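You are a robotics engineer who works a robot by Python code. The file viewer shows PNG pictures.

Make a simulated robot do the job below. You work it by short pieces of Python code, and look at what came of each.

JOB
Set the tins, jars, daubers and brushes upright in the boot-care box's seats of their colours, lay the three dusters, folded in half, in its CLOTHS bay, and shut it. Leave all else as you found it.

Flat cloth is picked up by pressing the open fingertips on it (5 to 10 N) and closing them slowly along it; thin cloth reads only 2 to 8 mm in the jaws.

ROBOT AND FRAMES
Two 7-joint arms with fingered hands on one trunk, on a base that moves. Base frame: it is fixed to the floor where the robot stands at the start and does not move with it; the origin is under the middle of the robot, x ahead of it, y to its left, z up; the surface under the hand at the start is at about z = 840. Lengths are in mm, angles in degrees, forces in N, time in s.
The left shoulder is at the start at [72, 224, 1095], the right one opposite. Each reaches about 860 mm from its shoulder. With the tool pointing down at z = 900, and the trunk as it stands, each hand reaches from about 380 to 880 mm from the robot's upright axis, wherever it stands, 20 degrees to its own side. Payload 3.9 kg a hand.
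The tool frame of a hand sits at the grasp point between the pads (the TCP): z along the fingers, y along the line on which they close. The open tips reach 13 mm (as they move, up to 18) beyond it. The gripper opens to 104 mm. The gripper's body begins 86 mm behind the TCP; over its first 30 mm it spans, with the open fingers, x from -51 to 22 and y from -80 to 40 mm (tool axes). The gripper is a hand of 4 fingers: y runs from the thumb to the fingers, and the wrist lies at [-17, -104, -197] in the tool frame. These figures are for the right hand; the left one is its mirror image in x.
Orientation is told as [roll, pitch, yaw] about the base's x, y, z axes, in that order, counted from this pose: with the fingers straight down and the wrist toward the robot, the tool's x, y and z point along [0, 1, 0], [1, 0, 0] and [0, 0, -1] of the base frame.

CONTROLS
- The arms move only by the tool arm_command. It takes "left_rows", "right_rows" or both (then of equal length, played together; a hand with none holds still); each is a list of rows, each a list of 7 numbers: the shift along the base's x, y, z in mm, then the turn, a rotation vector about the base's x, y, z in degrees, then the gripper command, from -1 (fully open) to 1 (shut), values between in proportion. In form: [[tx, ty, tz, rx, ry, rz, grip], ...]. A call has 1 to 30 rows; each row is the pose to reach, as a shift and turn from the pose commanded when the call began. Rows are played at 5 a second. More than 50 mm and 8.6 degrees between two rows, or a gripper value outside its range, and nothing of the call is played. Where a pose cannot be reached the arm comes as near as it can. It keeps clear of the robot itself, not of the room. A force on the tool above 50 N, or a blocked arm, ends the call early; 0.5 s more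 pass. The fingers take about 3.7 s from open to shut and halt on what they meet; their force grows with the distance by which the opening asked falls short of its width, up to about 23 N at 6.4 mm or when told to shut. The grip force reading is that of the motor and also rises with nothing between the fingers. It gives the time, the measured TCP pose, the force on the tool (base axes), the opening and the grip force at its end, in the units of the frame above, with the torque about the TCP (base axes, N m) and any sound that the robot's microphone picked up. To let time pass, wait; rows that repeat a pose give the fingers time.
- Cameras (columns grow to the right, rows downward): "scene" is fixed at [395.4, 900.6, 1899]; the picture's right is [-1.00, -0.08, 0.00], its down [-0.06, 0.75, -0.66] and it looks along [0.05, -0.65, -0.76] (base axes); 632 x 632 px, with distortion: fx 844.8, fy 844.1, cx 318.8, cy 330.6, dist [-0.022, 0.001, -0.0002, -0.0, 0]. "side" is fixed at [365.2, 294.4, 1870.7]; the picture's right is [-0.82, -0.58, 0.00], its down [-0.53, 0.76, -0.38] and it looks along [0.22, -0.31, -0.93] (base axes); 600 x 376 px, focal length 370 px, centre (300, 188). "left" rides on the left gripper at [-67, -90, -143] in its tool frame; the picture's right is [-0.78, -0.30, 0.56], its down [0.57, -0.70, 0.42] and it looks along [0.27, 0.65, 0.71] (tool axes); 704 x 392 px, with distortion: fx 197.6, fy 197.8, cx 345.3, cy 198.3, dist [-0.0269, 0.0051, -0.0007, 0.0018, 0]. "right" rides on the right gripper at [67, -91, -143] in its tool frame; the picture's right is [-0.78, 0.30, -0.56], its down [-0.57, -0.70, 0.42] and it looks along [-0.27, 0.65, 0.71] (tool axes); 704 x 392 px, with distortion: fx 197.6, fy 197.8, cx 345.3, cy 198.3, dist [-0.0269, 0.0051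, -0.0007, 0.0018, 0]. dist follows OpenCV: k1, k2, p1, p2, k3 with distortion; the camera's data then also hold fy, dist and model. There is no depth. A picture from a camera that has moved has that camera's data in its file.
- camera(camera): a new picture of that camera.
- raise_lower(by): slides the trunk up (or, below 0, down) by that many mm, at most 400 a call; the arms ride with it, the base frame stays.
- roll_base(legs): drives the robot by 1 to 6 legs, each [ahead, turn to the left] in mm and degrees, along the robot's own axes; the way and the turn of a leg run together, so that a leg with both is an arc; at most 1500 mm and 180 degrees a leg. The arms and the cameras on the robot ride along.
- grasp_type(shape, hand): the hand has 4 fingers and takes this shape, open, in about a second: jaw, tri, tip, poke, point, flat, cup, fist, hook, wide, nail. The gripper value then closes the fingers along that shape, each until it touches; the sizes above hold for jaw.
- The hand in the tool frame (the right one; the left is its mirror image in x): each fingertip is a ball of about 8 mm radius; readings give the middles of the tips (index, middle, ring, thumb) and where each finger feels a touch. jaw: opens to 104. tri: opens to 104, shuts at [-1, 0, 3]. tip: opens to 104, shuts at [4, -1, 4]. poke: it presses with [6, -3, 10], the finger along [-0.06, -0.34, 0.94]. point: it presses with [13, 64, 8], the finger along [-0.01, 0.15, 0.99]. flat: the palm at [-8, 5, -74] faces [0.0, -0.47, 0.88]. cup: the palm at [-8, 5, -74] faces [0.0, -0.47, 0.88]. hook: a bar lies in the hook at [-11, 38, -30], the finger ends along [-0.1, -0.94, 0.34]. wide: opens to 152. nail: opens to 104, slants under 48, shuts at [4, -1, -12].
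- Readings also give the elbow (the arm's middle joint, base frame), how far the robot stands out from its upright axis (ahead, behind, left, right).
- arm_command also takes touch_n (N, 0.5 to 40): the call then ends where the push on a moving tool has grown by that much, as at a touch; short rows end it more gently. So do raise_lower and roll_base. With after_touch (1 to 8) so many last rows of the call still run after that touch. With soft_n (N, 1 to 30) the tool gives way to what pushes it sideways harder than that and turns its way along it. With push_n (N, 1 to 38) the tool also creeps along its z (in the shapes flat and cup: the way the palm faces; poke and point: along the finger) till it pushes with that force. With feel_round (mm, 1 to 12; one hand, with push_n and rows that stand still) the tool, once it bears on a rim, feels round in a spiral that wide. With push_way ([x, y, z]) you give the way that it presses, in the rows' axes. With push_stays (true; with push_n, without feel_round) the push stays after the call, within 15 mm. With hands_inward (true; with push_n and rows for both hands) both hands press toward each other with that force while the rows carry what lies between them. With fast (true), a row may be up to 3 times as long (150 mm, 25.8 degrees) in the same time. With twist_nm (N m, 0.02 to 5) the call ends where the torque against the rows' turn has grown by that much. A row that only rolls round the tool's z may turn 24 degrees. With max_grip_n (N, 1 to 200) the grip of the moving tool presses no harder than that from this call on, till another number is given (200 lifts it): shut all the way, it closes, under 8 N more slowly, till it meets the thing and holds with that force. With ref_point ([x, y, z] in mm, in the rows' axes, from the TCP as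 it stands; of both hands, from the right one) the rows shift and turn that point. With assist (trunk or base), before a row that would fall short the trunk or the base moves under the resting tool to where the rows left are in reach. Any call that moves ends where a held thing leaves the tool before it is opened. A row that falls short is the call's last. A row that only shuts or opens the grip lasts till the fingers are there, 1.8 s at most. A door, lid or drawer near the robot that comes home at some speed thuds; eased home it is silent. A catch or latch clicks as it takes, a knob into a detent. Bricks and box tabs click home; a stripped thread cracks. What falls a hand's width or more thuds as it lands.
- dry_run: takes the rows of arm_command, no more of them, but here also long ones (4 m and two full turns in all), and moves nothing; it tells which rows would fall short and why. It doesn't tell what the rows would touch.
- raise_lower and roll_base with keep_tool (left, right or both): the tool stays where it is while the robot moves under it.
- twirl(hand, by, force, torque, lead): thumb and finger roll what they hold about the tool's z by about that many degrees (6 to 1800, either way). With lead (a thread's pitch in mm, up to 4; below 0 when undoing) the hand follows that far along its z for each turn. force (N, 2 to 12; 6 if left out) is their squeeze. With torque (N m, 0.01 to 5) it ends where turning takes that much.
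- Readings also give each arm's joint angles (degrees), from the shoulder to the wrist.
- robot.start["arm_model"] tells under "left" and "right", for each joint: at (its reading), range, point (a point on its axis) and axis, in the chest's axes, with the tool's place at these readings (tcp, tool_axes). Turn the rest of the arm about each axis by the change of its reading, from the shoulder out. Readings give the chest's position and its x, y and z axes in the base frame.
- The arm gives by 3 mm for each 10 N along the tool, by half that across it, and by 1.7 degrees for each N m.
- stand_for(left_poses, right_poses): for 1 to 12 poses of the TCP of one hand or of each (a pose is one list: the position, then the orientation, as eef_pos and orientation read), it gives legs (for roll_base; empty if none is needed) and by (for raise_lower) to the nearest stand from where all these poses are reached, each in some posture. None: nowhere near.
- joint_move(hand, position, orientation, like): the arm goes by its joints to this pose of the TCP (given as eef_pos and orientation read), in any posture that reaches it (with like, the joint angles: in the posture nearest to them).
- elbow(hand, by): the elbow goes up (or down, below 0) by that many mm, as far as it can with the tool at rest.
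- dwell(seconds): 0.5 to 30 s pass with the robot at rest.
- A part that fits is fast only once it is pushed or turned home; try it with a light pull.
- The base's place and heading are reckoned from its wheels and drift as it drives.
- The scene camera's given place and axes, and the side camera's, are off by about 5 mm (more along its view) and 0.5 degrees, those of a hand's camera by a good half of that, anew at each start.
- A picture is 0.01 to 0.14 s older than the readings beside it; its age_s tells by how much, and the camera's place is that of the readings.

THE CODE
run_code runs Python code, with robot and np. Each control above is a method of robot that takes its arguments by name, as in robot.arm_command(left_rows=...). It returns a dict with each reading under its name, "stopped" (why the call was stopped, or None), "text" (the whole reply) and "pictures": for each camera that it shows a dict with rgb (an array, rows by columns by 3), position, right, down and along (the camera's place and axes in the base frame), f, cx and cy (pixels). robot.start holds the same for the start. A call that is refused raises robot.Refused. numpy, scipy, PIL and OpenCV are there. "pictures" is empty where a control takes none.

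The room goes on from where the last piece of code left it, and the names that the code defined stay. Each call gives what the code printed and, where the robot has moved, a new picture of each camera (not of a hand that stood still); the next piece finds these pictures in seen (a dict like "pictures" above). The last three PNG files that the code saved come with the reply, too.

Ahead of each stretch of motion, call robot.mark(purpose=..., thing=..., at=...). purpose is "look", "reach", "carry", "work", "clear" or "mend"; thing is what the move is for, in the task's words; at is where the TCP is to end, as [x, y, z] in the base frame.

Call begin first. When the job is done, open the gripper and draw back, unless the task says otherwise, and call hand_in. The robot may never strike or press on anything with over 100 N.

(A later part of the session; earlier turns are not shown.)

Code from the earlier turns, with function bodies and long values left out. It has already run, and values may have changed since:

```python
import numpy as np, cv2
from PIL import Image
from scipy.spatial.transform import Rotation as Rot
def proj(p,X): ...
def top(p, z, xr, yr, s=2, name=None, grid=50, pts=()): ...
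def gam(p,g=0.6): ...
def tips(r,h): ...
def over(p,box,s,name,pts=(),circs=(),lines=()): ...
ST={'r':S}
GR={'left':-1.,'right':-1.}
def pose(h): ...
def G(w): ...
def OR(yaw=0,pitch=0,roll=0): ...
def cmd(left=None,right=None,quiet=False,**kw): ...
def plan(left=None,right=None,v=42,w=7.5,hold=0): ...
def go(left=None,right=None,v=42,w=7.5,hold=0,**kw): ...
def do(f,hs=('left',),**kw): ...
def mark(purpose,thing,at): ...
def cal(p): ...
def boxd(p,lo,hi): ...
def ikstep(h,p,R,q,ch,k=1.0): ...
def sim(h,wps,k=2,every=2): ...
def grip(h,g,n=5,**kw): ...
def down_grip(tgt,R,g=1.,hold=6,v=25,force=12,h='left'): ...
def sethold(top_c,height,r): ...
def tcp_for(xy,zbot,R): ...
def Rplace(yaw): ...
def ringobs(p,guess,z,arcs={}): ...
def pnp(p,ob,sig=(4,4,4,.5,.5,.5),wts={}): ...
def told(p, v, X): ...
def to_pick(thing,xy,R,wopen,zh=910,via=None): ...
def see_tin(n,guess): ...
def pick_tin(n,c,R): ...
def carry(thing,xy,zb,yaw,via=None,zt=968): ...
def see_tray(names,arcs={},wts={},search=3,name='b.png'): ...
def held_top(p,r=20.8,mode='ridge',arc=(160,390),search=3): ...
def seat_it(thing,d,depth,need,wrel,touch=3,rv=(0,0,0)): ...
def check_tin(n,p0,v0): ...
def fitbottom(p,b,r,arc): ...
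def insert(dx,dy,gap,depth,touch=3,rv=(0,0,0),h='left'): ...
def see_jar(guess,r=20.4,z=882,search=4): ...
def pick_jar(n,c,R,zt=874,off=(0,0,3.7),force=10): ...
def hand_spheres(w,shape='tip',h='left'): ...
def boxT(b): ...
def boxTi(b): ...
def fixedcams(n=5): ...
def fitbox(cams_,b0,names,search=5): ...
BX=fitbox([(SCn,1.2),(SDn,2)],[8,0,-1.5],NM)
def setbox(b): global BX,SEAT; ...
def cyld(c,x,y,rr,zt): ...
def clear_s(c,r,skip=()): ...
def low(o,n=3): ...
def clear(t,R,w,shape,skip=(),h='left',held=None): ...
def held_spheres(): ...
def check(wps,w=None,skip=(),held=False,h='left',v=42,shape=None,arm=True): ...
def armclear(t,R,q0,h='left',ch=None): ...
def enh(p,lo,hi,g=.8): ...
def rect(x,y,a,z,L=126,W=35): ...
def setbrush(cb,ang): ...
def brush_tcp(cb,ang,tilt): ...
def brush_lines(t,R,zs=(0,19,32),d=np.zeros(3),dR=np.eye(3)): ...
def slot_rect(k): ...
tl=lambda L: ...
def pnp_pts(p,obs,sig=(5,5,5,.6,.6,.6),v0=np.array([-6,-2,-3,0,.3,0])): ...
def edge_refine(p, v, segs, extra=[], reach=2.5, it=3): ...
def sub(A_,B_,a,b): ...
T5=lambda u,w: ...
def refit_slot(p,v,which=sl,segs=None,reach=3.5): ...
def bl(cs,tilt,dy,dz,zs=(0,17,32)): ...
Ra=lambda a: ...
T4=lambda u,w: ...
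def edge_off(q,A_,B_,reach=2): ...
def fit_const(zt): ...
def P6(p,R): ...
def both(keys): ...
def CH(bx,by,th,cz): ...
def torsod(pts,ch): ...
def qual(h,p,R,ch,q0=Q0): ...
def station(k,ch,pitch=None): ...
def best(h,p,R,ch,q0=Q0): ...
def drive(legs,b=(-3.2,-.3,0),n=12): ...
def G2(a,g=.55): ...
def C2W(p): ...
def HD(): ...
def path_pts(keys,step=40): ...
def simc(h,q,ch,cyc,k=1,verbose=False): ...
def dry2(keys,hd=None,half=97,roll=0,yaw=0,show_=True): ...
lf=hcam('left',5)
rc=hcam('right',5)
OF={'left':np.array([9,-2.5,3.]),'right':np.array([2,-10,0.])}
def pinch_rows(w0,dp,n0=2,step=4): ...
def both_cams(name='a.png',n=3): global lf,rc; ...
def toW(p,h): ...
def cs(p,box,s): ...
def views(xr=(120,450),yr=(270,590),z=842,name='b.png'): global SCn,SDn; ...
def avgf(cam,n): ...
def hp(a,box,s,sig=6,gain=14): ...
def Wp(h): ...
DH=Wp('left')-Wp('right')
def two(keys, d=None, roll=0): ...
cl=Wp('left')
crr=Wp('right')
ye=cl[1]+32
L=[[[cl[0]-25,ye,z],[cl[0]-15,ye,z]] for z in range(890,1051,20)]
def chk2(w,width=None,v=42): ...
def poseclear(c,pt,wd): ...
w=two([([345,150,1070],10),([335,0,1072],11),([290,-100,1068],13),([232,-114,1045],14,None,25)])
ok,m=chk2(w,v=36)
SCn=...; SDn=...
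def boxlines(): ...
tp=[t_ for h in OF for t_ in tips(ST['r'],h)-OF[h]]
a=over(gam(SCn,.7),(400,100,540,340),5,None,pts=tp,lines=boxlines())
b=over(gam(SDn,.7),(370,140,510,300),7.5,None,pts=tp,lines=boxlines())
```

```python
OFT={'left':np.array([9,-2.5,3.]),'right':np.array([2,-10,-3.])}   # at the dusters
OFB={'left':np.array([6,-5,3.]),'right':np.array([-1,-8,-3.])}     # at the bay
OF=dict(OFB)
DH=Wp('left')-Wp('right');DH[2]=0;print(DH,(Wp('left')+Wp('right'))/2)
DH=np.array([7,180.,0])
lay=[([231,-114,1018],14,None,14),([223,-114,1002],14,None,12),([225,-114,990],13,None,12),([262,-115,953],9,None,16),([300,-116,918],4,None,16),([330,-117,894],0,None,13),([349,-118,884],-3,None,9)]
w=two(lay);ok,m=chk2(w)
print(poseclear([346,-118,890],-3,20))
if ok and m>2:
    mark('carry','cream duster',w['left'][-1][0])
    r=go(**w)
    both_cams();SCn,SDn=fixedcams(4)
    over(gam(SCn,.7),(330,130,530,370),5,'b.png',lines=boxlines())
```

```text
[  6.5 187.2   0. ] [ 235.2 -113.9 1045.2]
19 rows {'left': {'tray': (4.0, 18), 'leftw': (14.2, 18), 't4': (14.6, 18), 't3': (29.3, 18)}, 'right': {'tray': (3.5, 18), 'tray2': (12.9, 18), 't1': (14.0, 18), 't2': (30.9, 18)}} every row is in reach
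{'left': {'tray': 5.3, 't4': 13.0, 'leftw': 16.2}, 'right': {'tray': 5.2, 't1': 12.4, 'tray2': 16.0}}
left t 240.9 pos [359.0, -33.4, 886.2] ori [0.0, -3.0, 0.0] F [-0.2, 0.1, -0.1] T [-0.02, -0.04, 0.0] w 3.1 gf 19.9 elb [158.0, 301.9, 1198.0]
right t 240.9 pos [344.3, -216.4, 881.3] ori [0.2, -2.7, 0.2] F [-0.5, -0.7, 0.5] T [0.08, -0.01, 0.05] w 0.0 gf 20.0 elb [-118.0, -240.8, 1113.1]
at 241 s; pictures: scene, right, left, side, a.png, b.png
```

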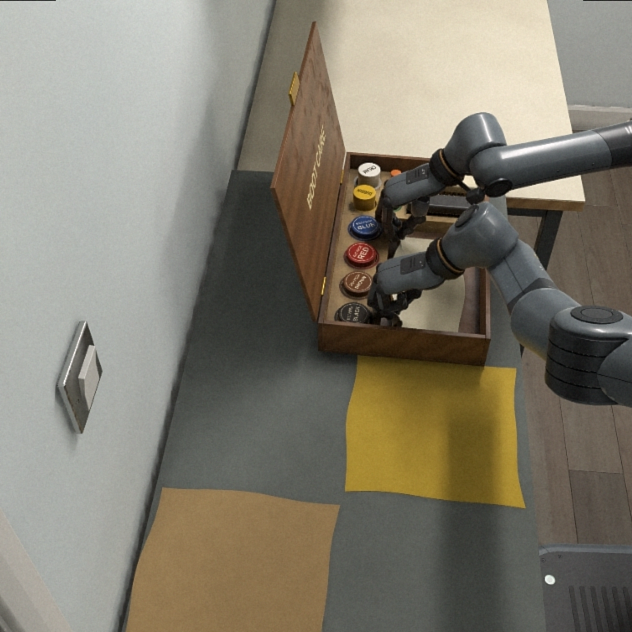

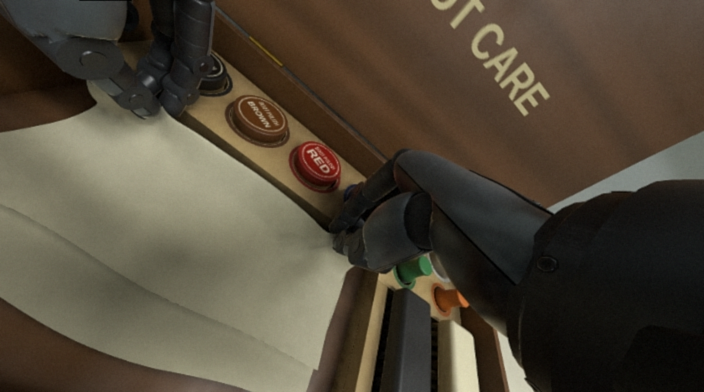

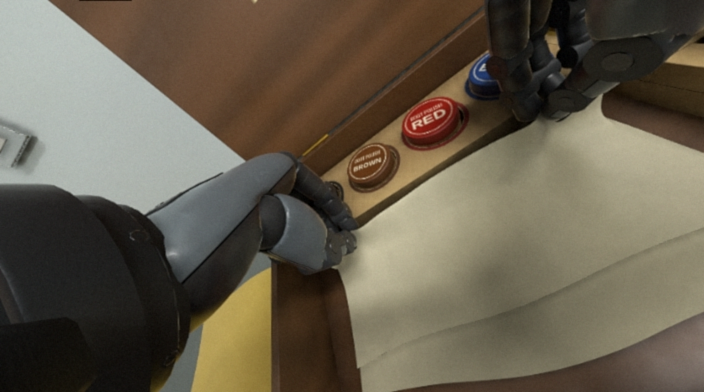

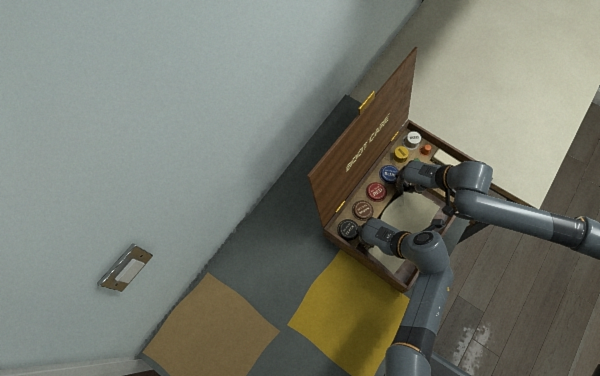

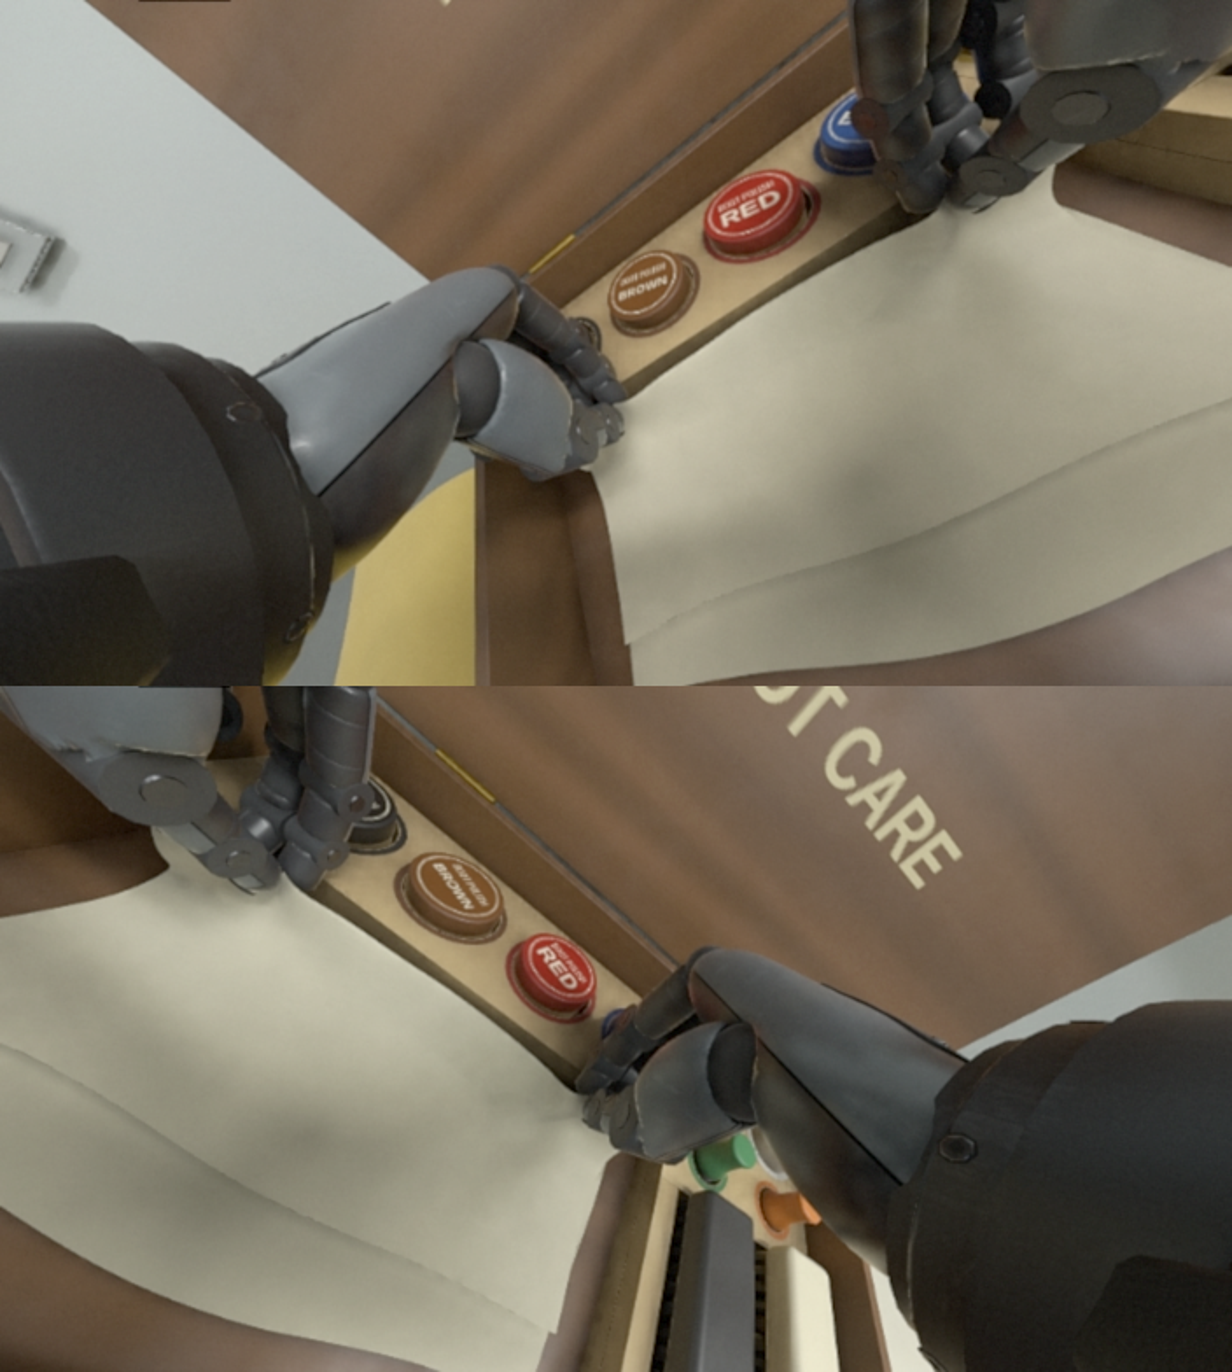

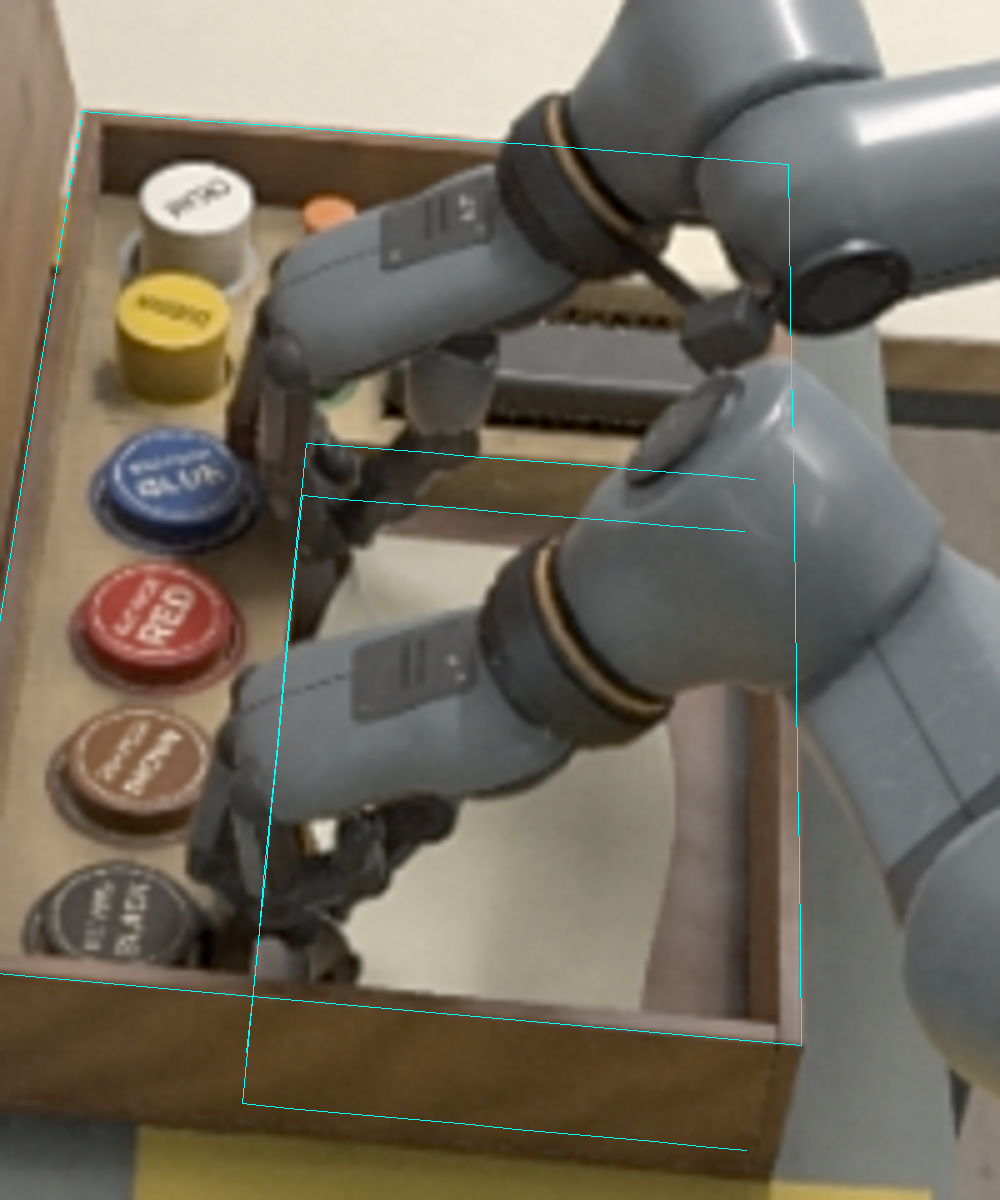

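```python
def bayviews(z=851,name='a.png',s=2.2,cams=None):
    tp=[t_[:2] for h in OF for t_ in tips(ST['r'],h)-OF[h]]+[x[:2] for x in boxT(BX)(np.array([[196,-267,848],[357,-267,848],[357,24,848],[196,24,848]],float))]
    cams=cams or (toW(lf,'left'),toW(rc,'right'),SDn)
    ims=[top(gam(p,.8),z,(180,400),(-280,60),s=s,pts=tp,grid=20) for p in cams]
    A=[np.array(x) for x in ims]
    if len(A)%2:A.append(A[0]*0)
    Image.fromarray(np.vstack([np.hstack(A[i:i+2]) for i in range(0,len(A),2)])).save(name)
bayviews(cams=(toW(lf,'left'),toW(rc,'right'),SDn,SCn))
cs(rc,(0,40,220,200),5.5).save('b.png');cs(lf,(484,30,704,190),5.5).save('c.png')
```

```text
at 241 s; pictures: a.png, b.png, c.png
```

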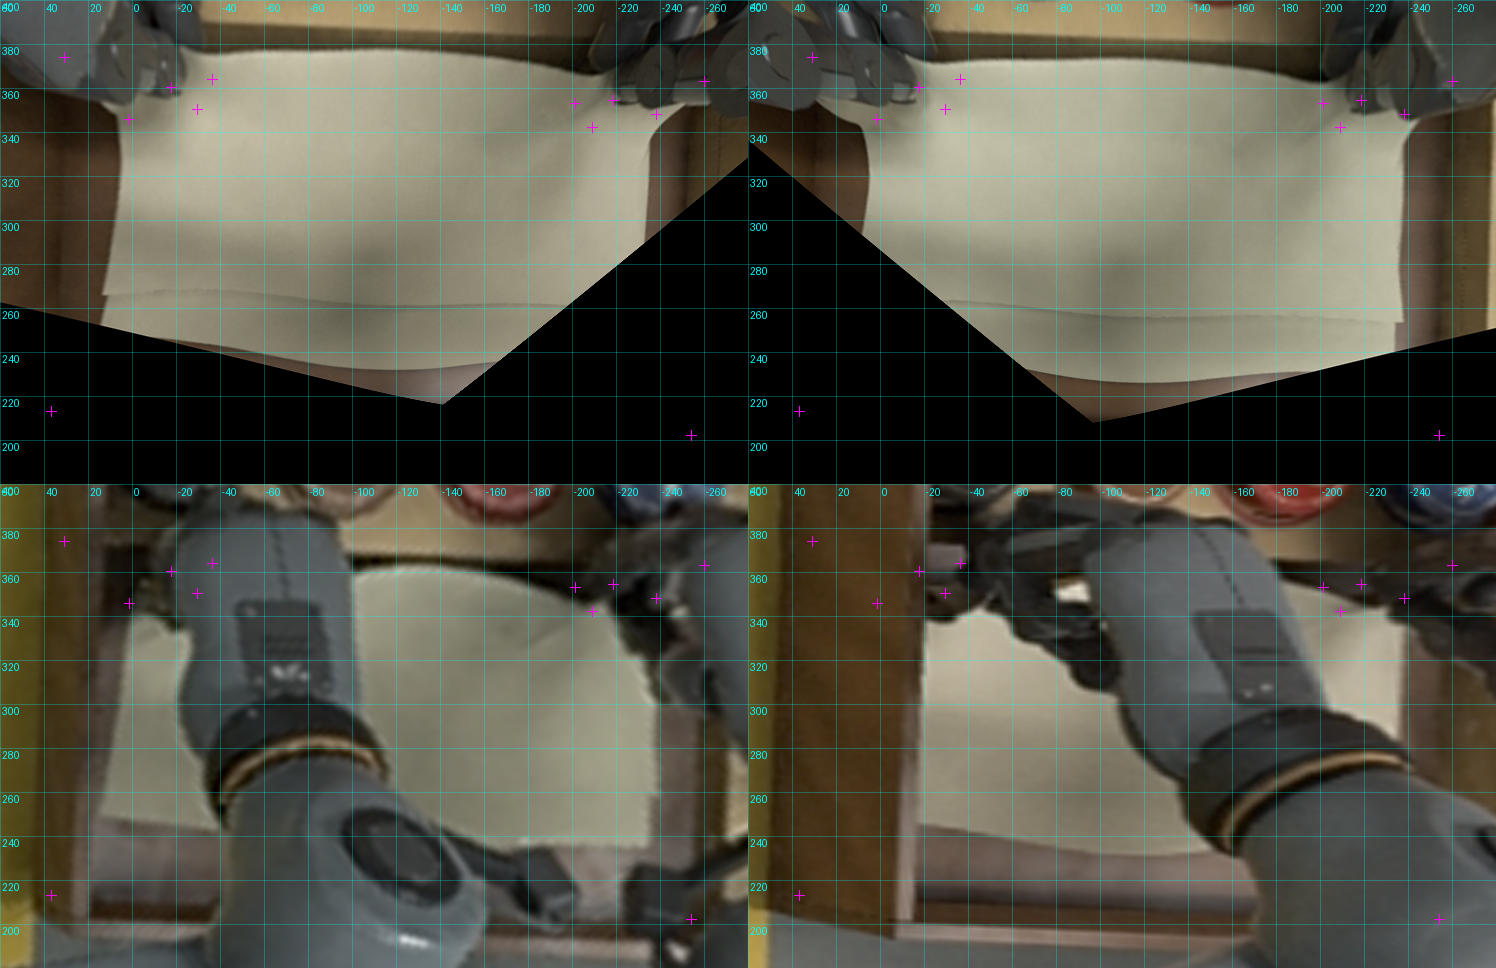

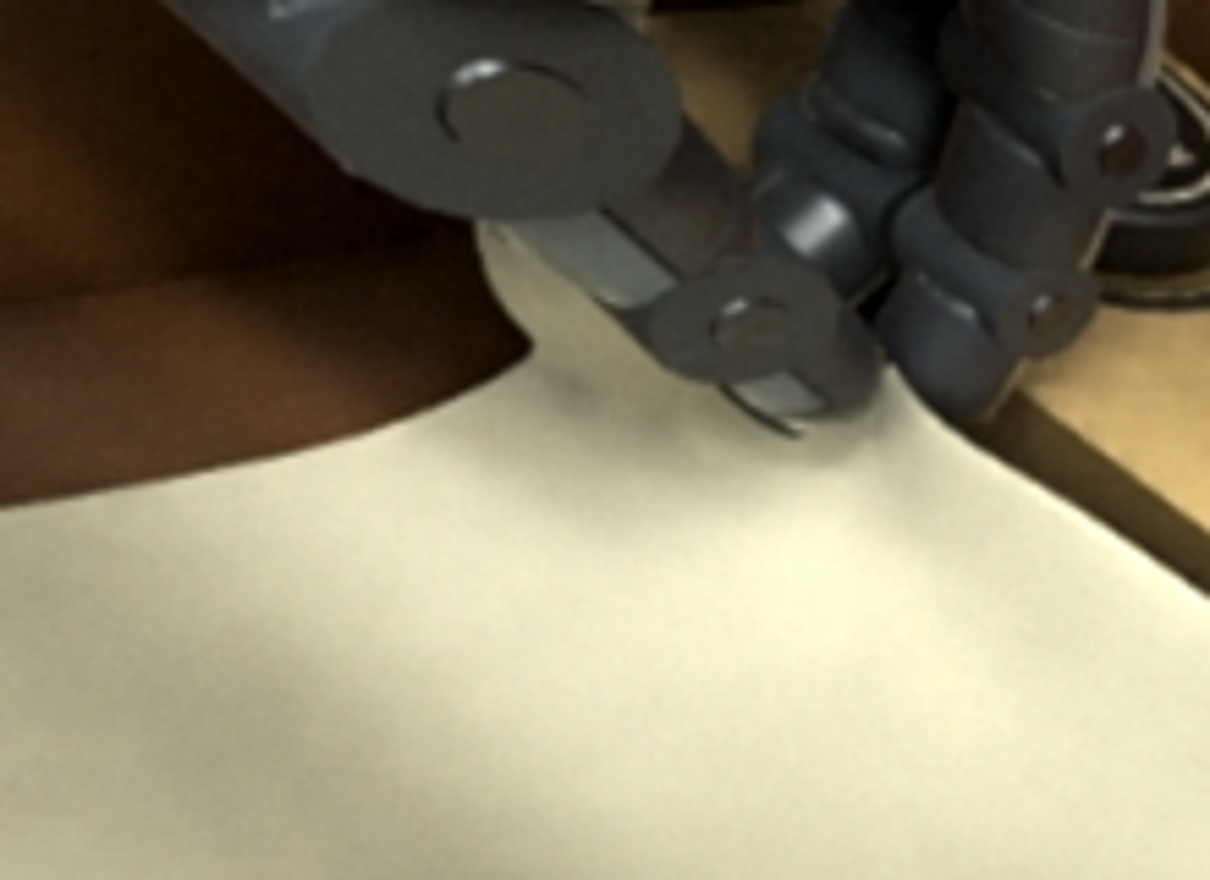

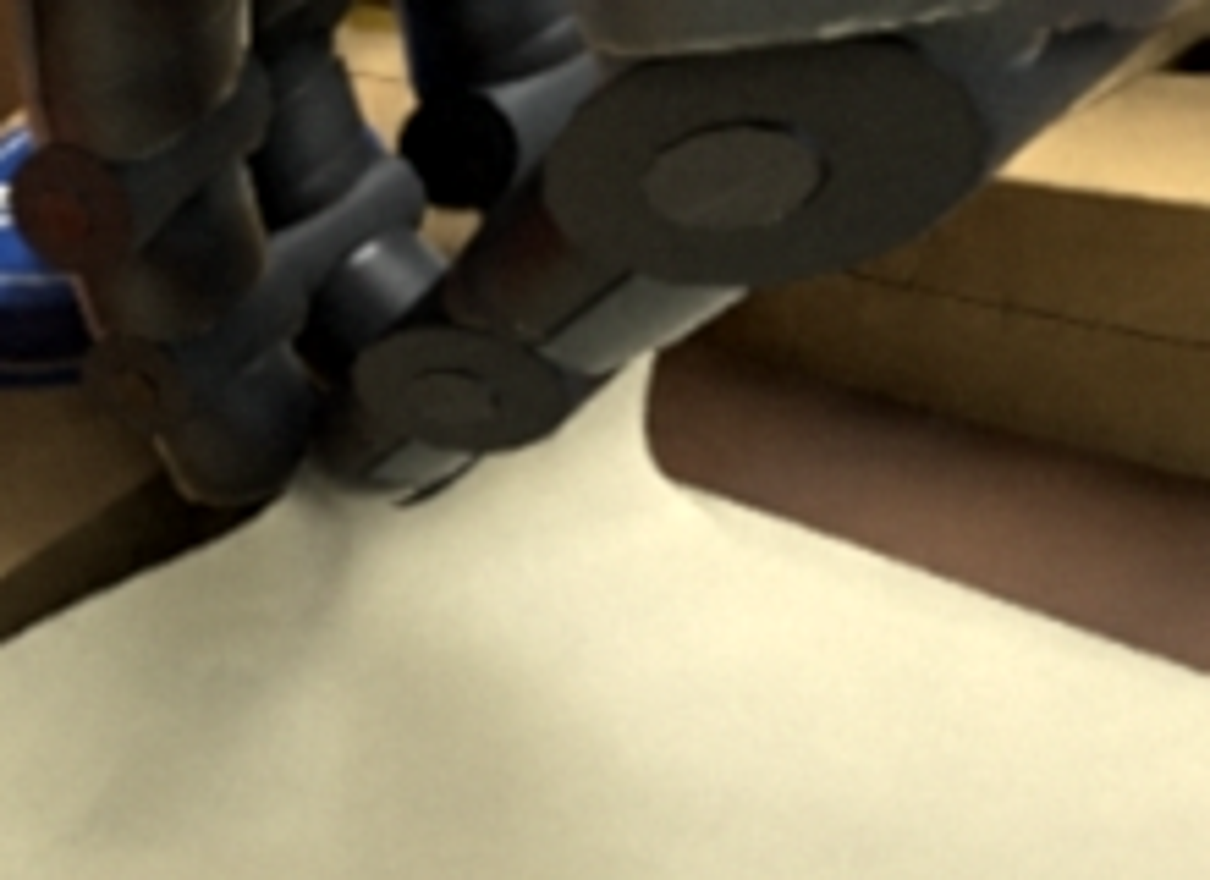

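```python
mark('clear','cream duster',pose('left')[0]+[-10,20,85])
rel=[[-1,0,2,0,0,0,G(20)],[-2,0,5,0,0,0,G(20)],[-3,0,7,0,0,0,G(22)],[-3,0,9,0,0,0,G(24)],[-3,0,14,0,0,0,G(28)],[-4,0,26,0,0,0,G(32)],[-6,0,46,0,1,0,G(37)],[-9,6,68,0,2,0,G(42)],[-12,18,85,0,3,0,G(46)]]
r=cmd(left=rel,right=rel)
both_cams('b.png');SCn,SDn=fixedcams(4);bayviews(cams=(toW(lf,'left'),toW(rc,'right'),SDn,SCn))
```

```text
left t 243.2 pos [346.3, -14.3, 972.5] ori [-0.2, -0.1, -0.1] F [0.3, 0.0, -0.1] T [-0.01, 0.02, -0.01] w 44.2 gf 0.1 elb [190.0, 341.0, 1252.0]
right t 243.2 pos [332.5, -197.4, 966.9] ori [0.0, 0.2, 0.0] F [0.1, -0.1, 0.3] T [0.03, 0.03, 0.01] w 44.8 gf 0.0 elb [-120.1, -260.9, 1148.0]
at 243 s; pictures: scene, right, left, side, b.png, a.png
```

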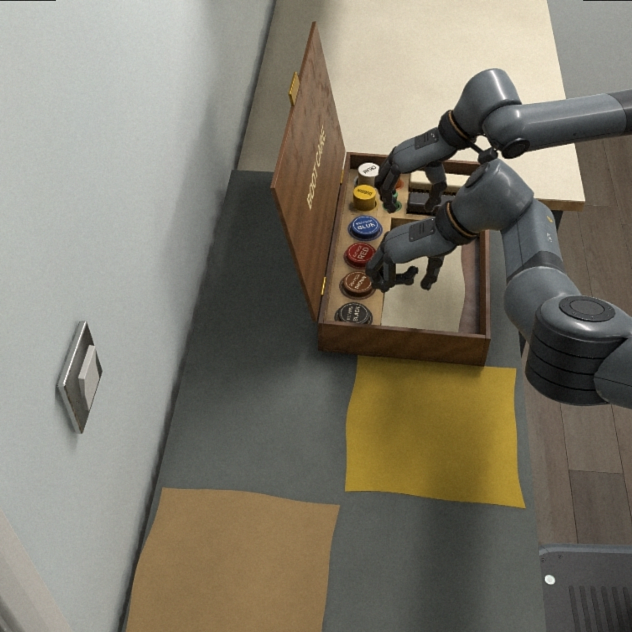

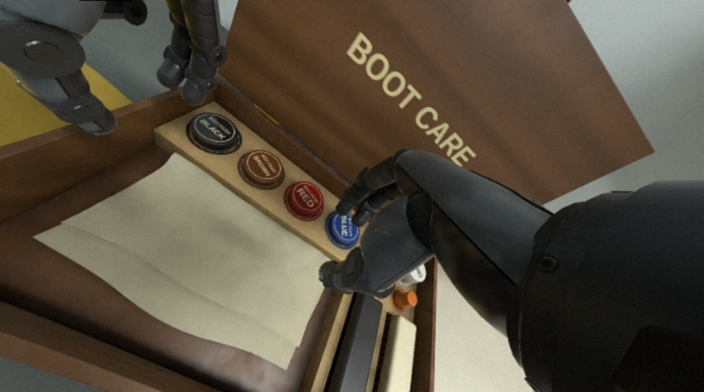

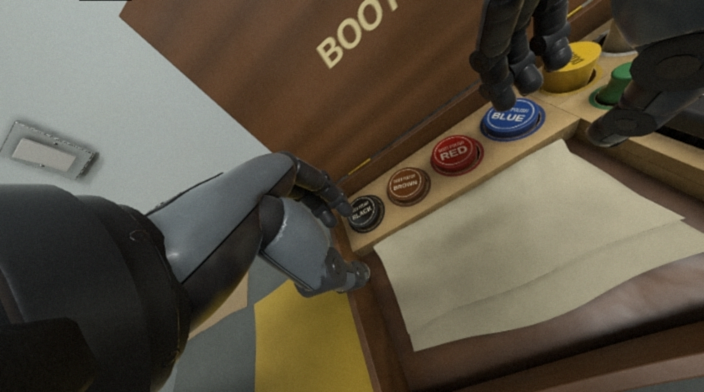

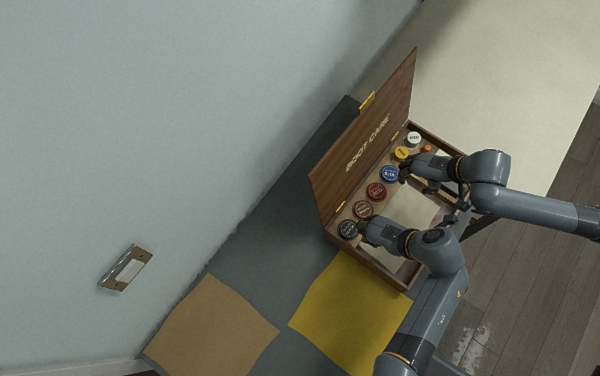

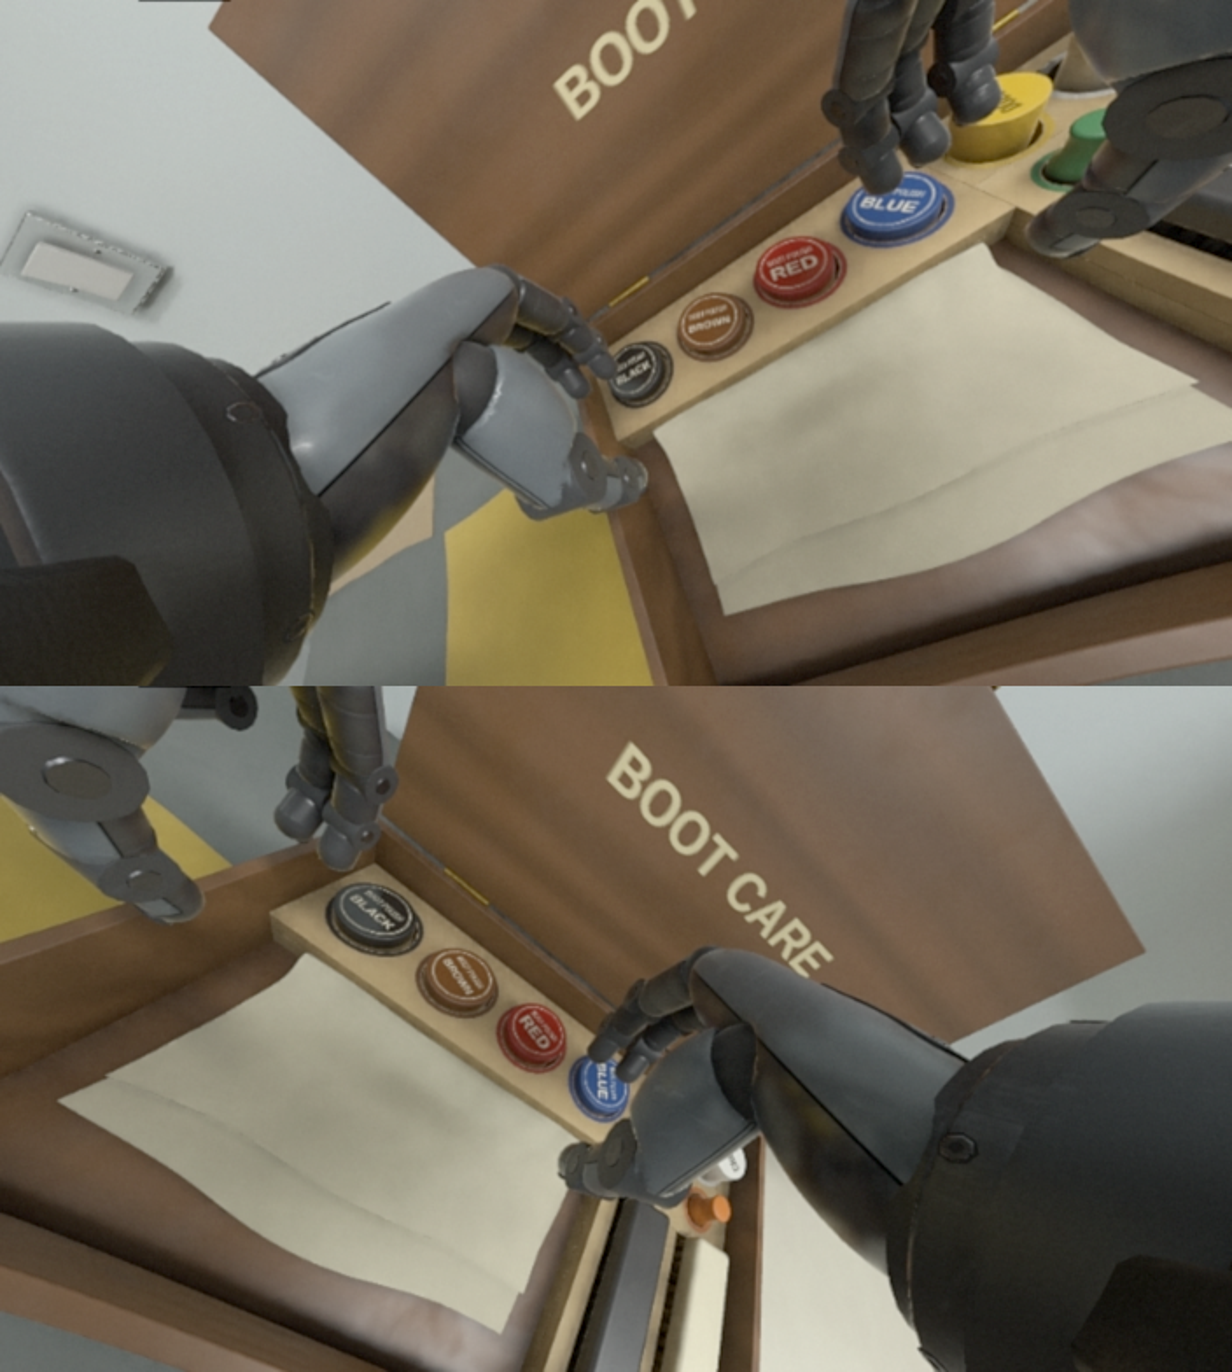

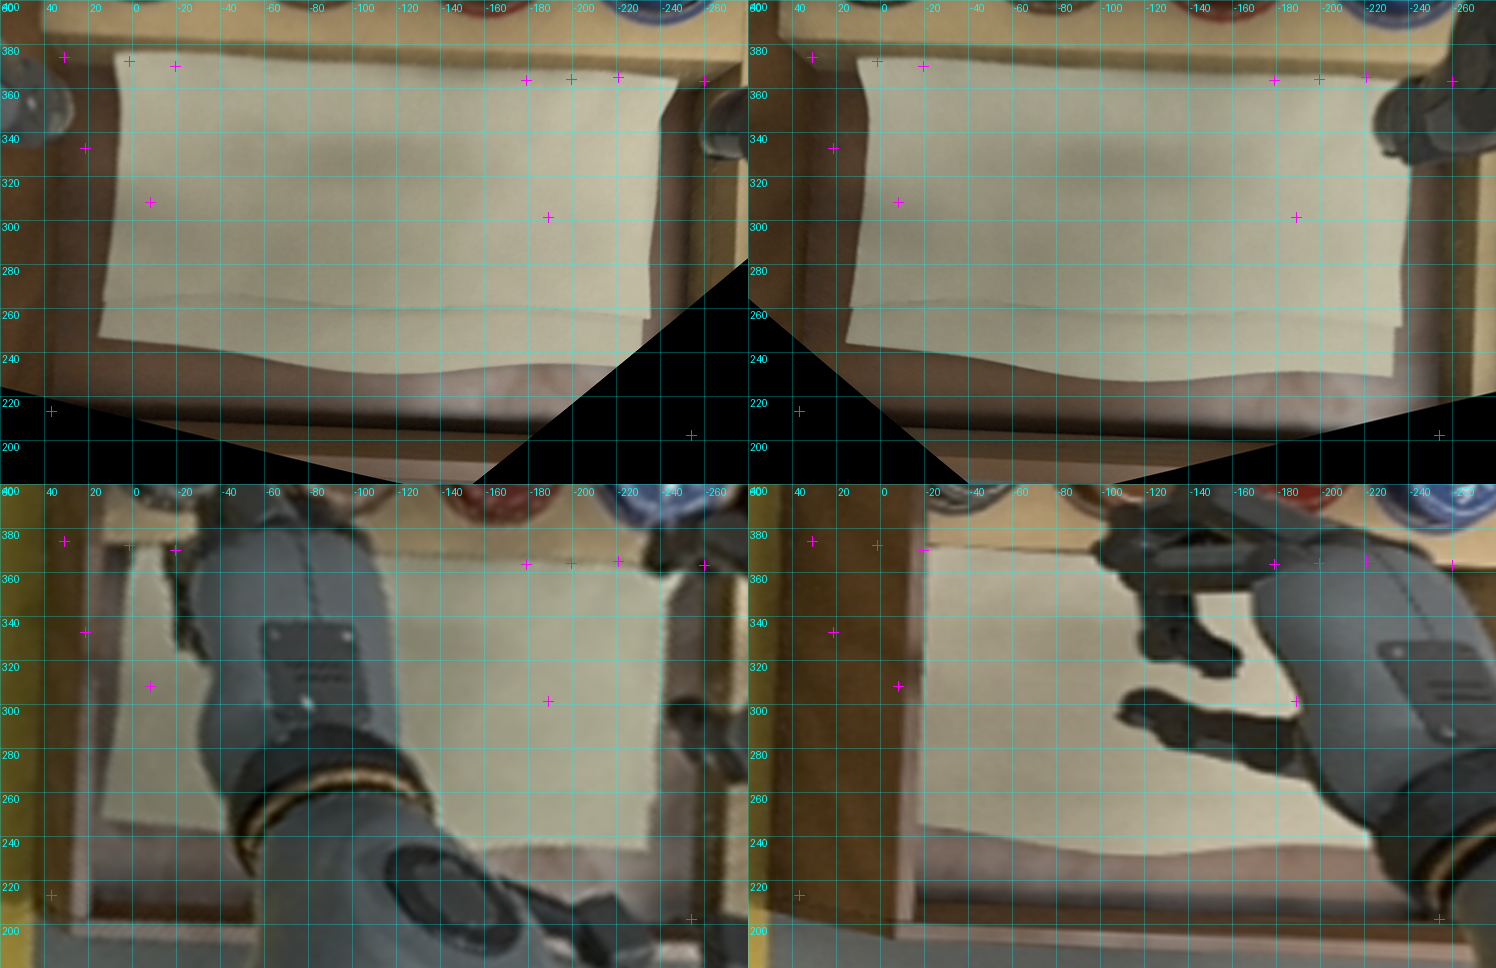

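```python
OF={'left':np.array([8,-3.5,3.]),'right':np.array([1,-9,-3.])}
WP=62
def W_(h,p):return np.array(p,float)+OF[h]
w={'left':[(W_('left',[315,110,972]),OR(0,2),G(WP)),(W_('left',[288,235,935]),OR(0,0),G(WP)),(W_('left',[282.5,256,890]),OR(0,-1.6),G(WP),28),(W_('left',[282.5,256,858]),OR(0,-1.6),G(WP),14)],
   'right':[(W_('right',[325,-90,968]),OR(0,5),G(WP)),(W_('right',[312,30,948]),OR(0,8),G(WP)),(W_('right',[308,48,942]),OR(0,8),G(WP),8),(W_('right',[308,48,940]),OR(0,8),G(WP),1)]}
ok,m=chk2(w)
o=plan(w['left'],w['right']);print(((pose('left')[0]+o['left'][:,:3])-(pose('right')[0]+o['right'][:,:3])).round())
if ok and m>3:
    mark('reach','yellow duster',w['left'][-1][0])
    r=go(**w)
    both_cams();views(yr=(0,320))
```

```text
13 rows {'left': {'table': (5.4, 12), 'leftw': (47.4, 1), 't4': (73.7, 0), 'tray': (83.6, 0)}, 'right': {'leftw': (12.1, 12), 'tray': (54.6, 12), 'front': (56.2, 12), 't4': (58.6, 7)}} every row is in reach
[[ 13. 184.   6.]
 [  9. 185.   7.]
 [  4. 187.   9.]
 [ -0. 187.  10.]
 [ -4. 188.   9.]
 [ -8. 188.   4.]
 [-13. 195.  -2.]
 [-16. 206. -16.]
 [-18. 212. -35.]
 [-18. 214. -52.]
 [-19. 214. -64.]
 [-19. 214. -73.]
 [-18. 214. -76.]]
left t 246.3 pos [291.3, 251.7, 860.1] ori [0.0, -1.5, 0.1] F [0.0, 0.2, 0.2] T [-0.04, -0.01, -0.01] w 61.3 gf 0.0 elb [171.1, 574.8, 1221.0]
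right t 246.3 pos [309.1, 38.3, 936.5] ori [0.2, 7.6, 0.1] F [-0.1, -0.7, 0.8] T [0.08, 0.04, 0.04] w 59.9 gf 0.1 elb [-19.9, -215.2, 1083.9]
at 246 s; pictures: scene, right, left, side, a.png, b.png
```

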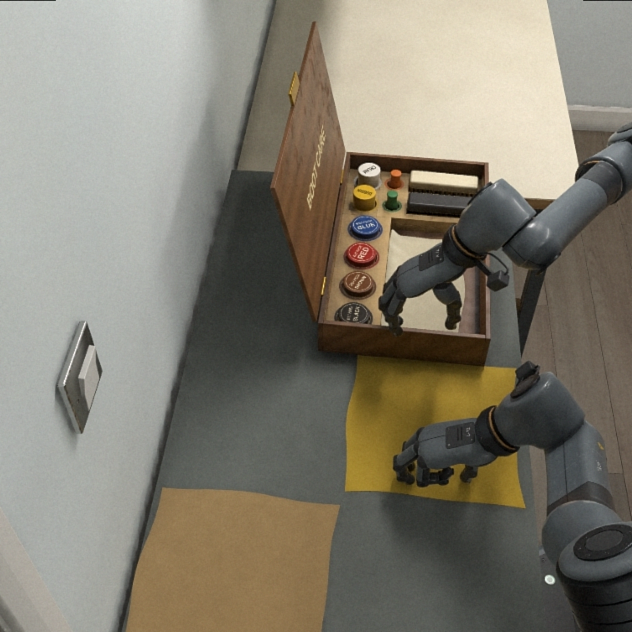

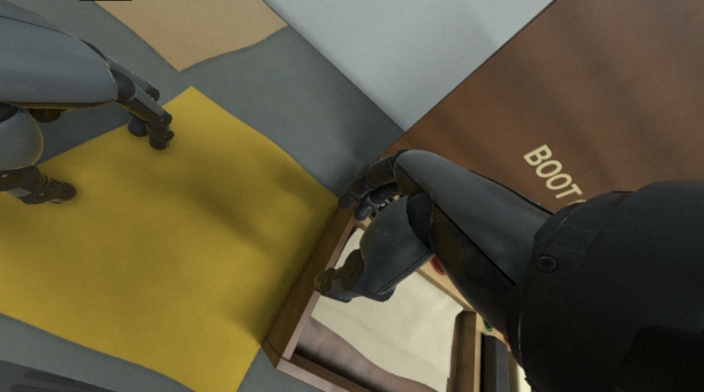

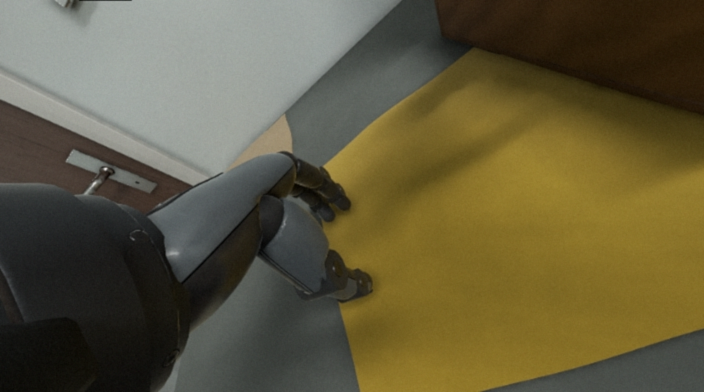

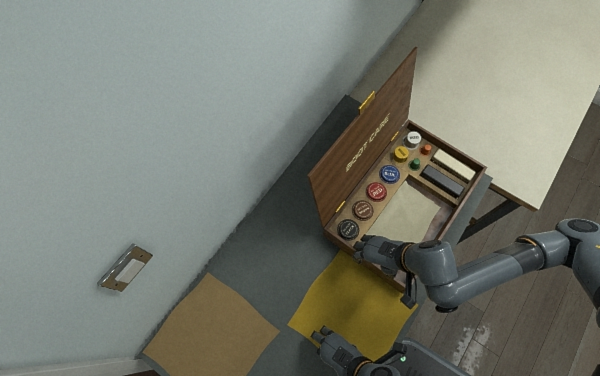

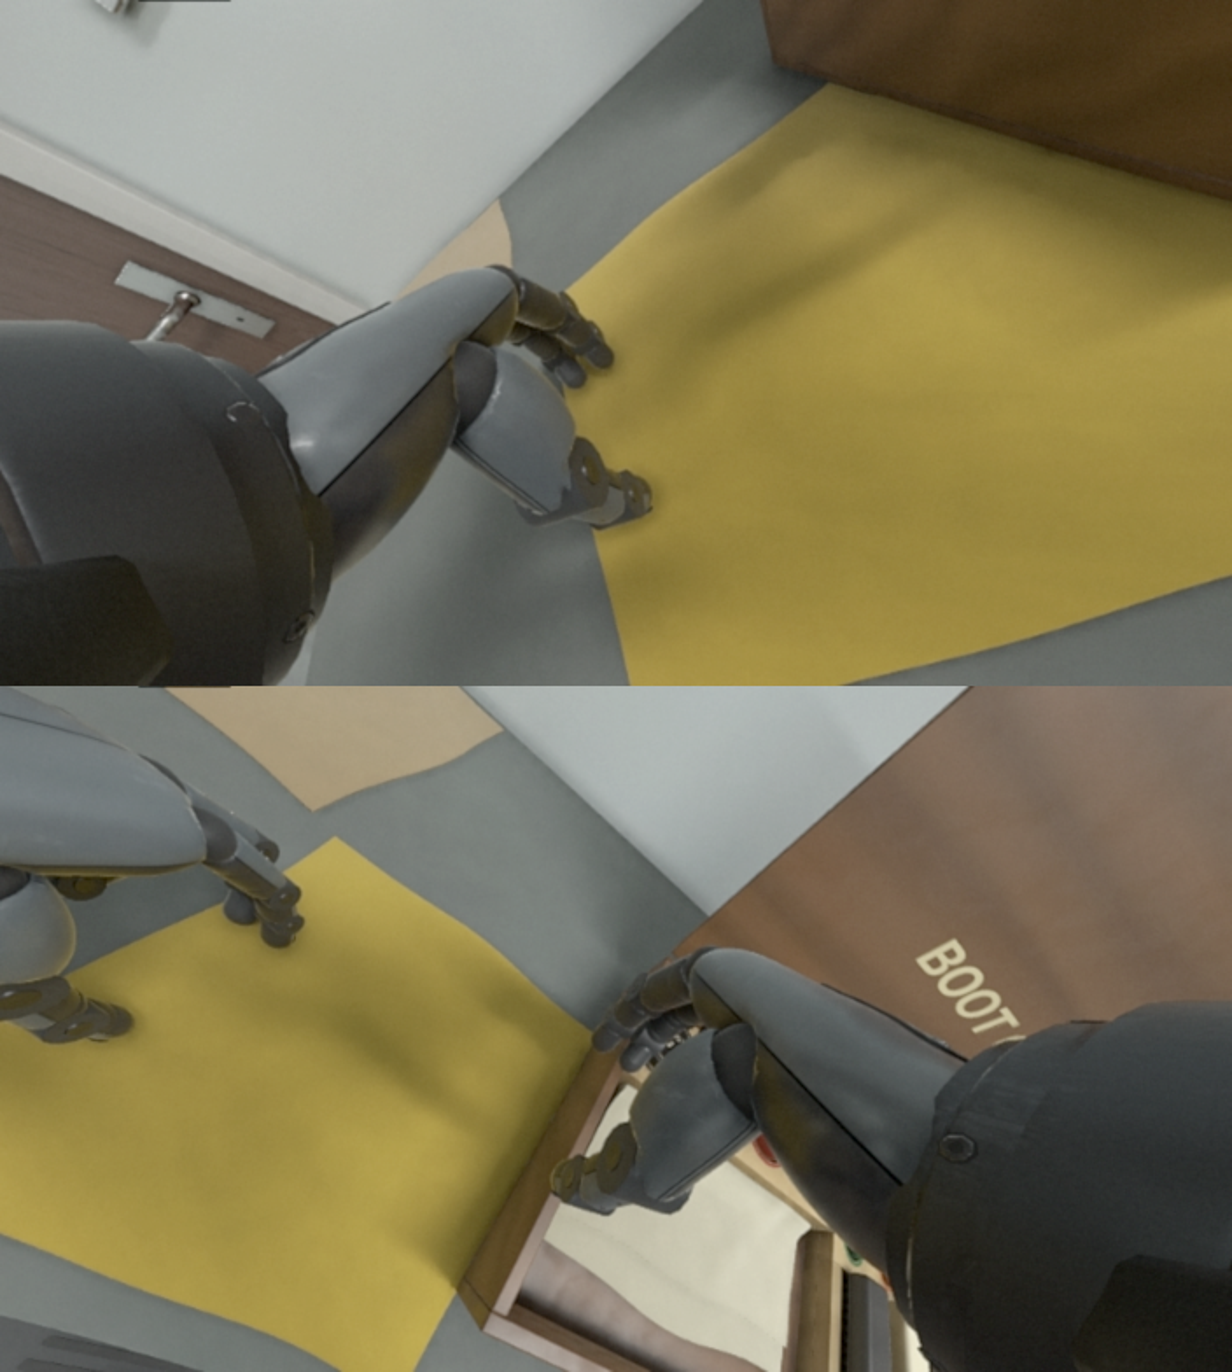

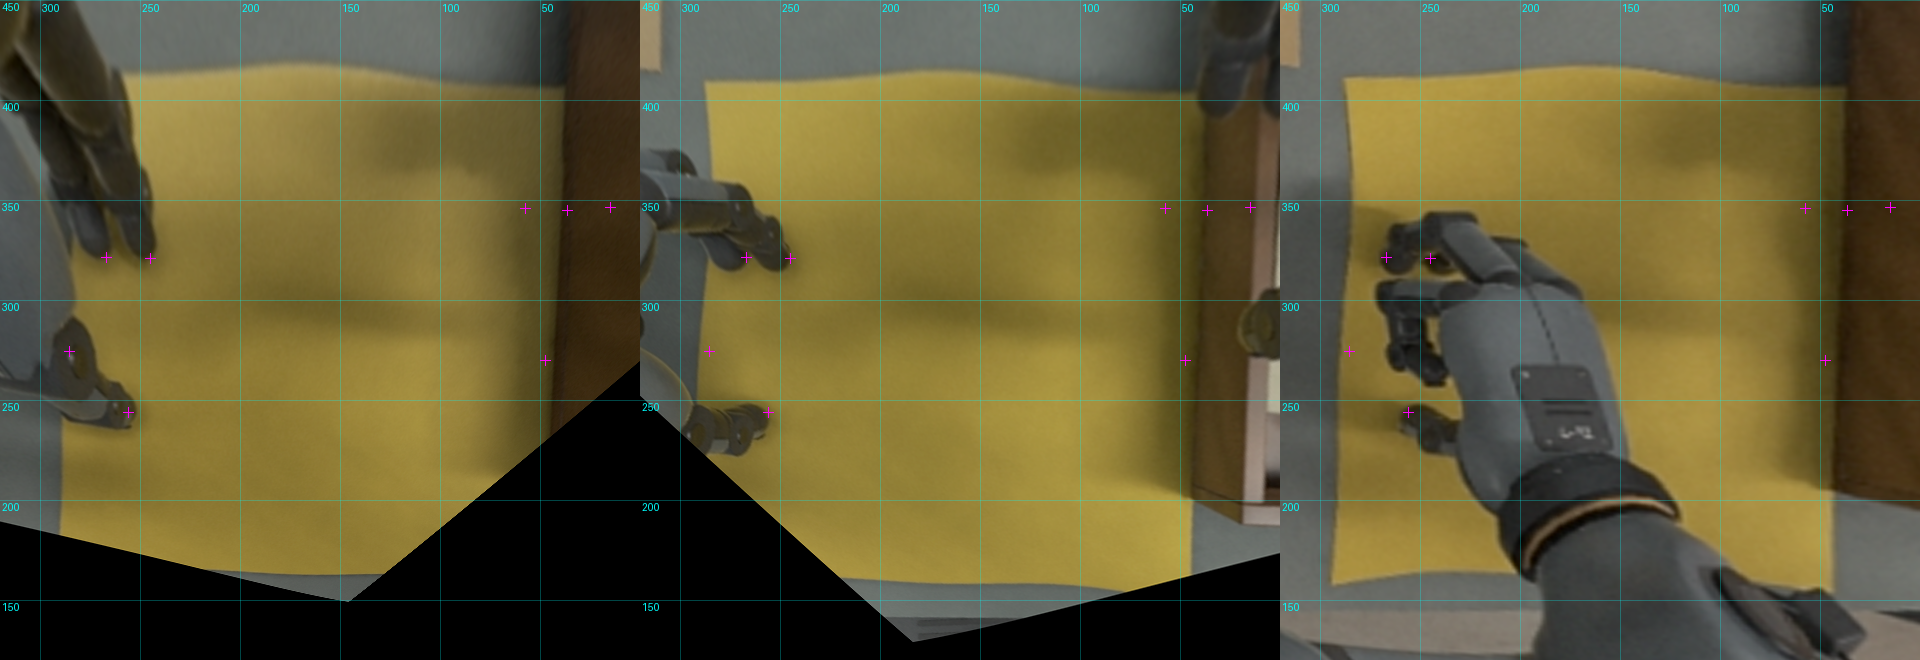

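```python
def pinch(hs,w0,n0=4,push=7,step=5):
    ws={h:w0 for h in hs}
    for k in range(4):
        rows={}
        for h in hs:
            seq=[ws[h]]*(n0 if k==0 else 1)+list(np.arange(ws[h]-step,12,-step))
            rows[h]=[[0,0,0,0,0,0,G(x) if x>=12 else 1.] for x in seq]
        n=max(len(x) for x in rows.values())+3
        for h in hs:rows[h]+=[[0,0,0,0,0,0,1.]]*(n-len(rows[h]))
        r=cmd(**rows,push_n=push)
        if not(r['stopped'] and 'left the tool' in r['stopped']):break
        ws={h:r[h+'_grip_width'] for h in hs}
    return r
mark('work','yellow duster',pose('left')[0])
r=pinch(['left'],WP)
print(r['left_fingertips'],r.get('left_touch'))
both_cams();views(yr=(0,320))
```

```text
left t 252.6 pos [292.0, 251.0, 855.6] ori [-0.2, -2.0, 0.1] F [0.9, -0.2, 8.1] T [-0.09, -0.09, 0.02] w 8.6 gf 20.4 elb [170.1, 574.0, 1216.0]
    left_mean force: [0.92, 0.07, 6.23]
    right_mean force: [-0.13, -0.67, 0.57]
[[-8.0, 13.5, 3.0], [10.3, 9.9, 2.0], [30.7, -5.6, -64.0], [-0.9, -0.9, -0.8]] None
at 253 s; pictures: scene, left, side, a.png, b.png
```

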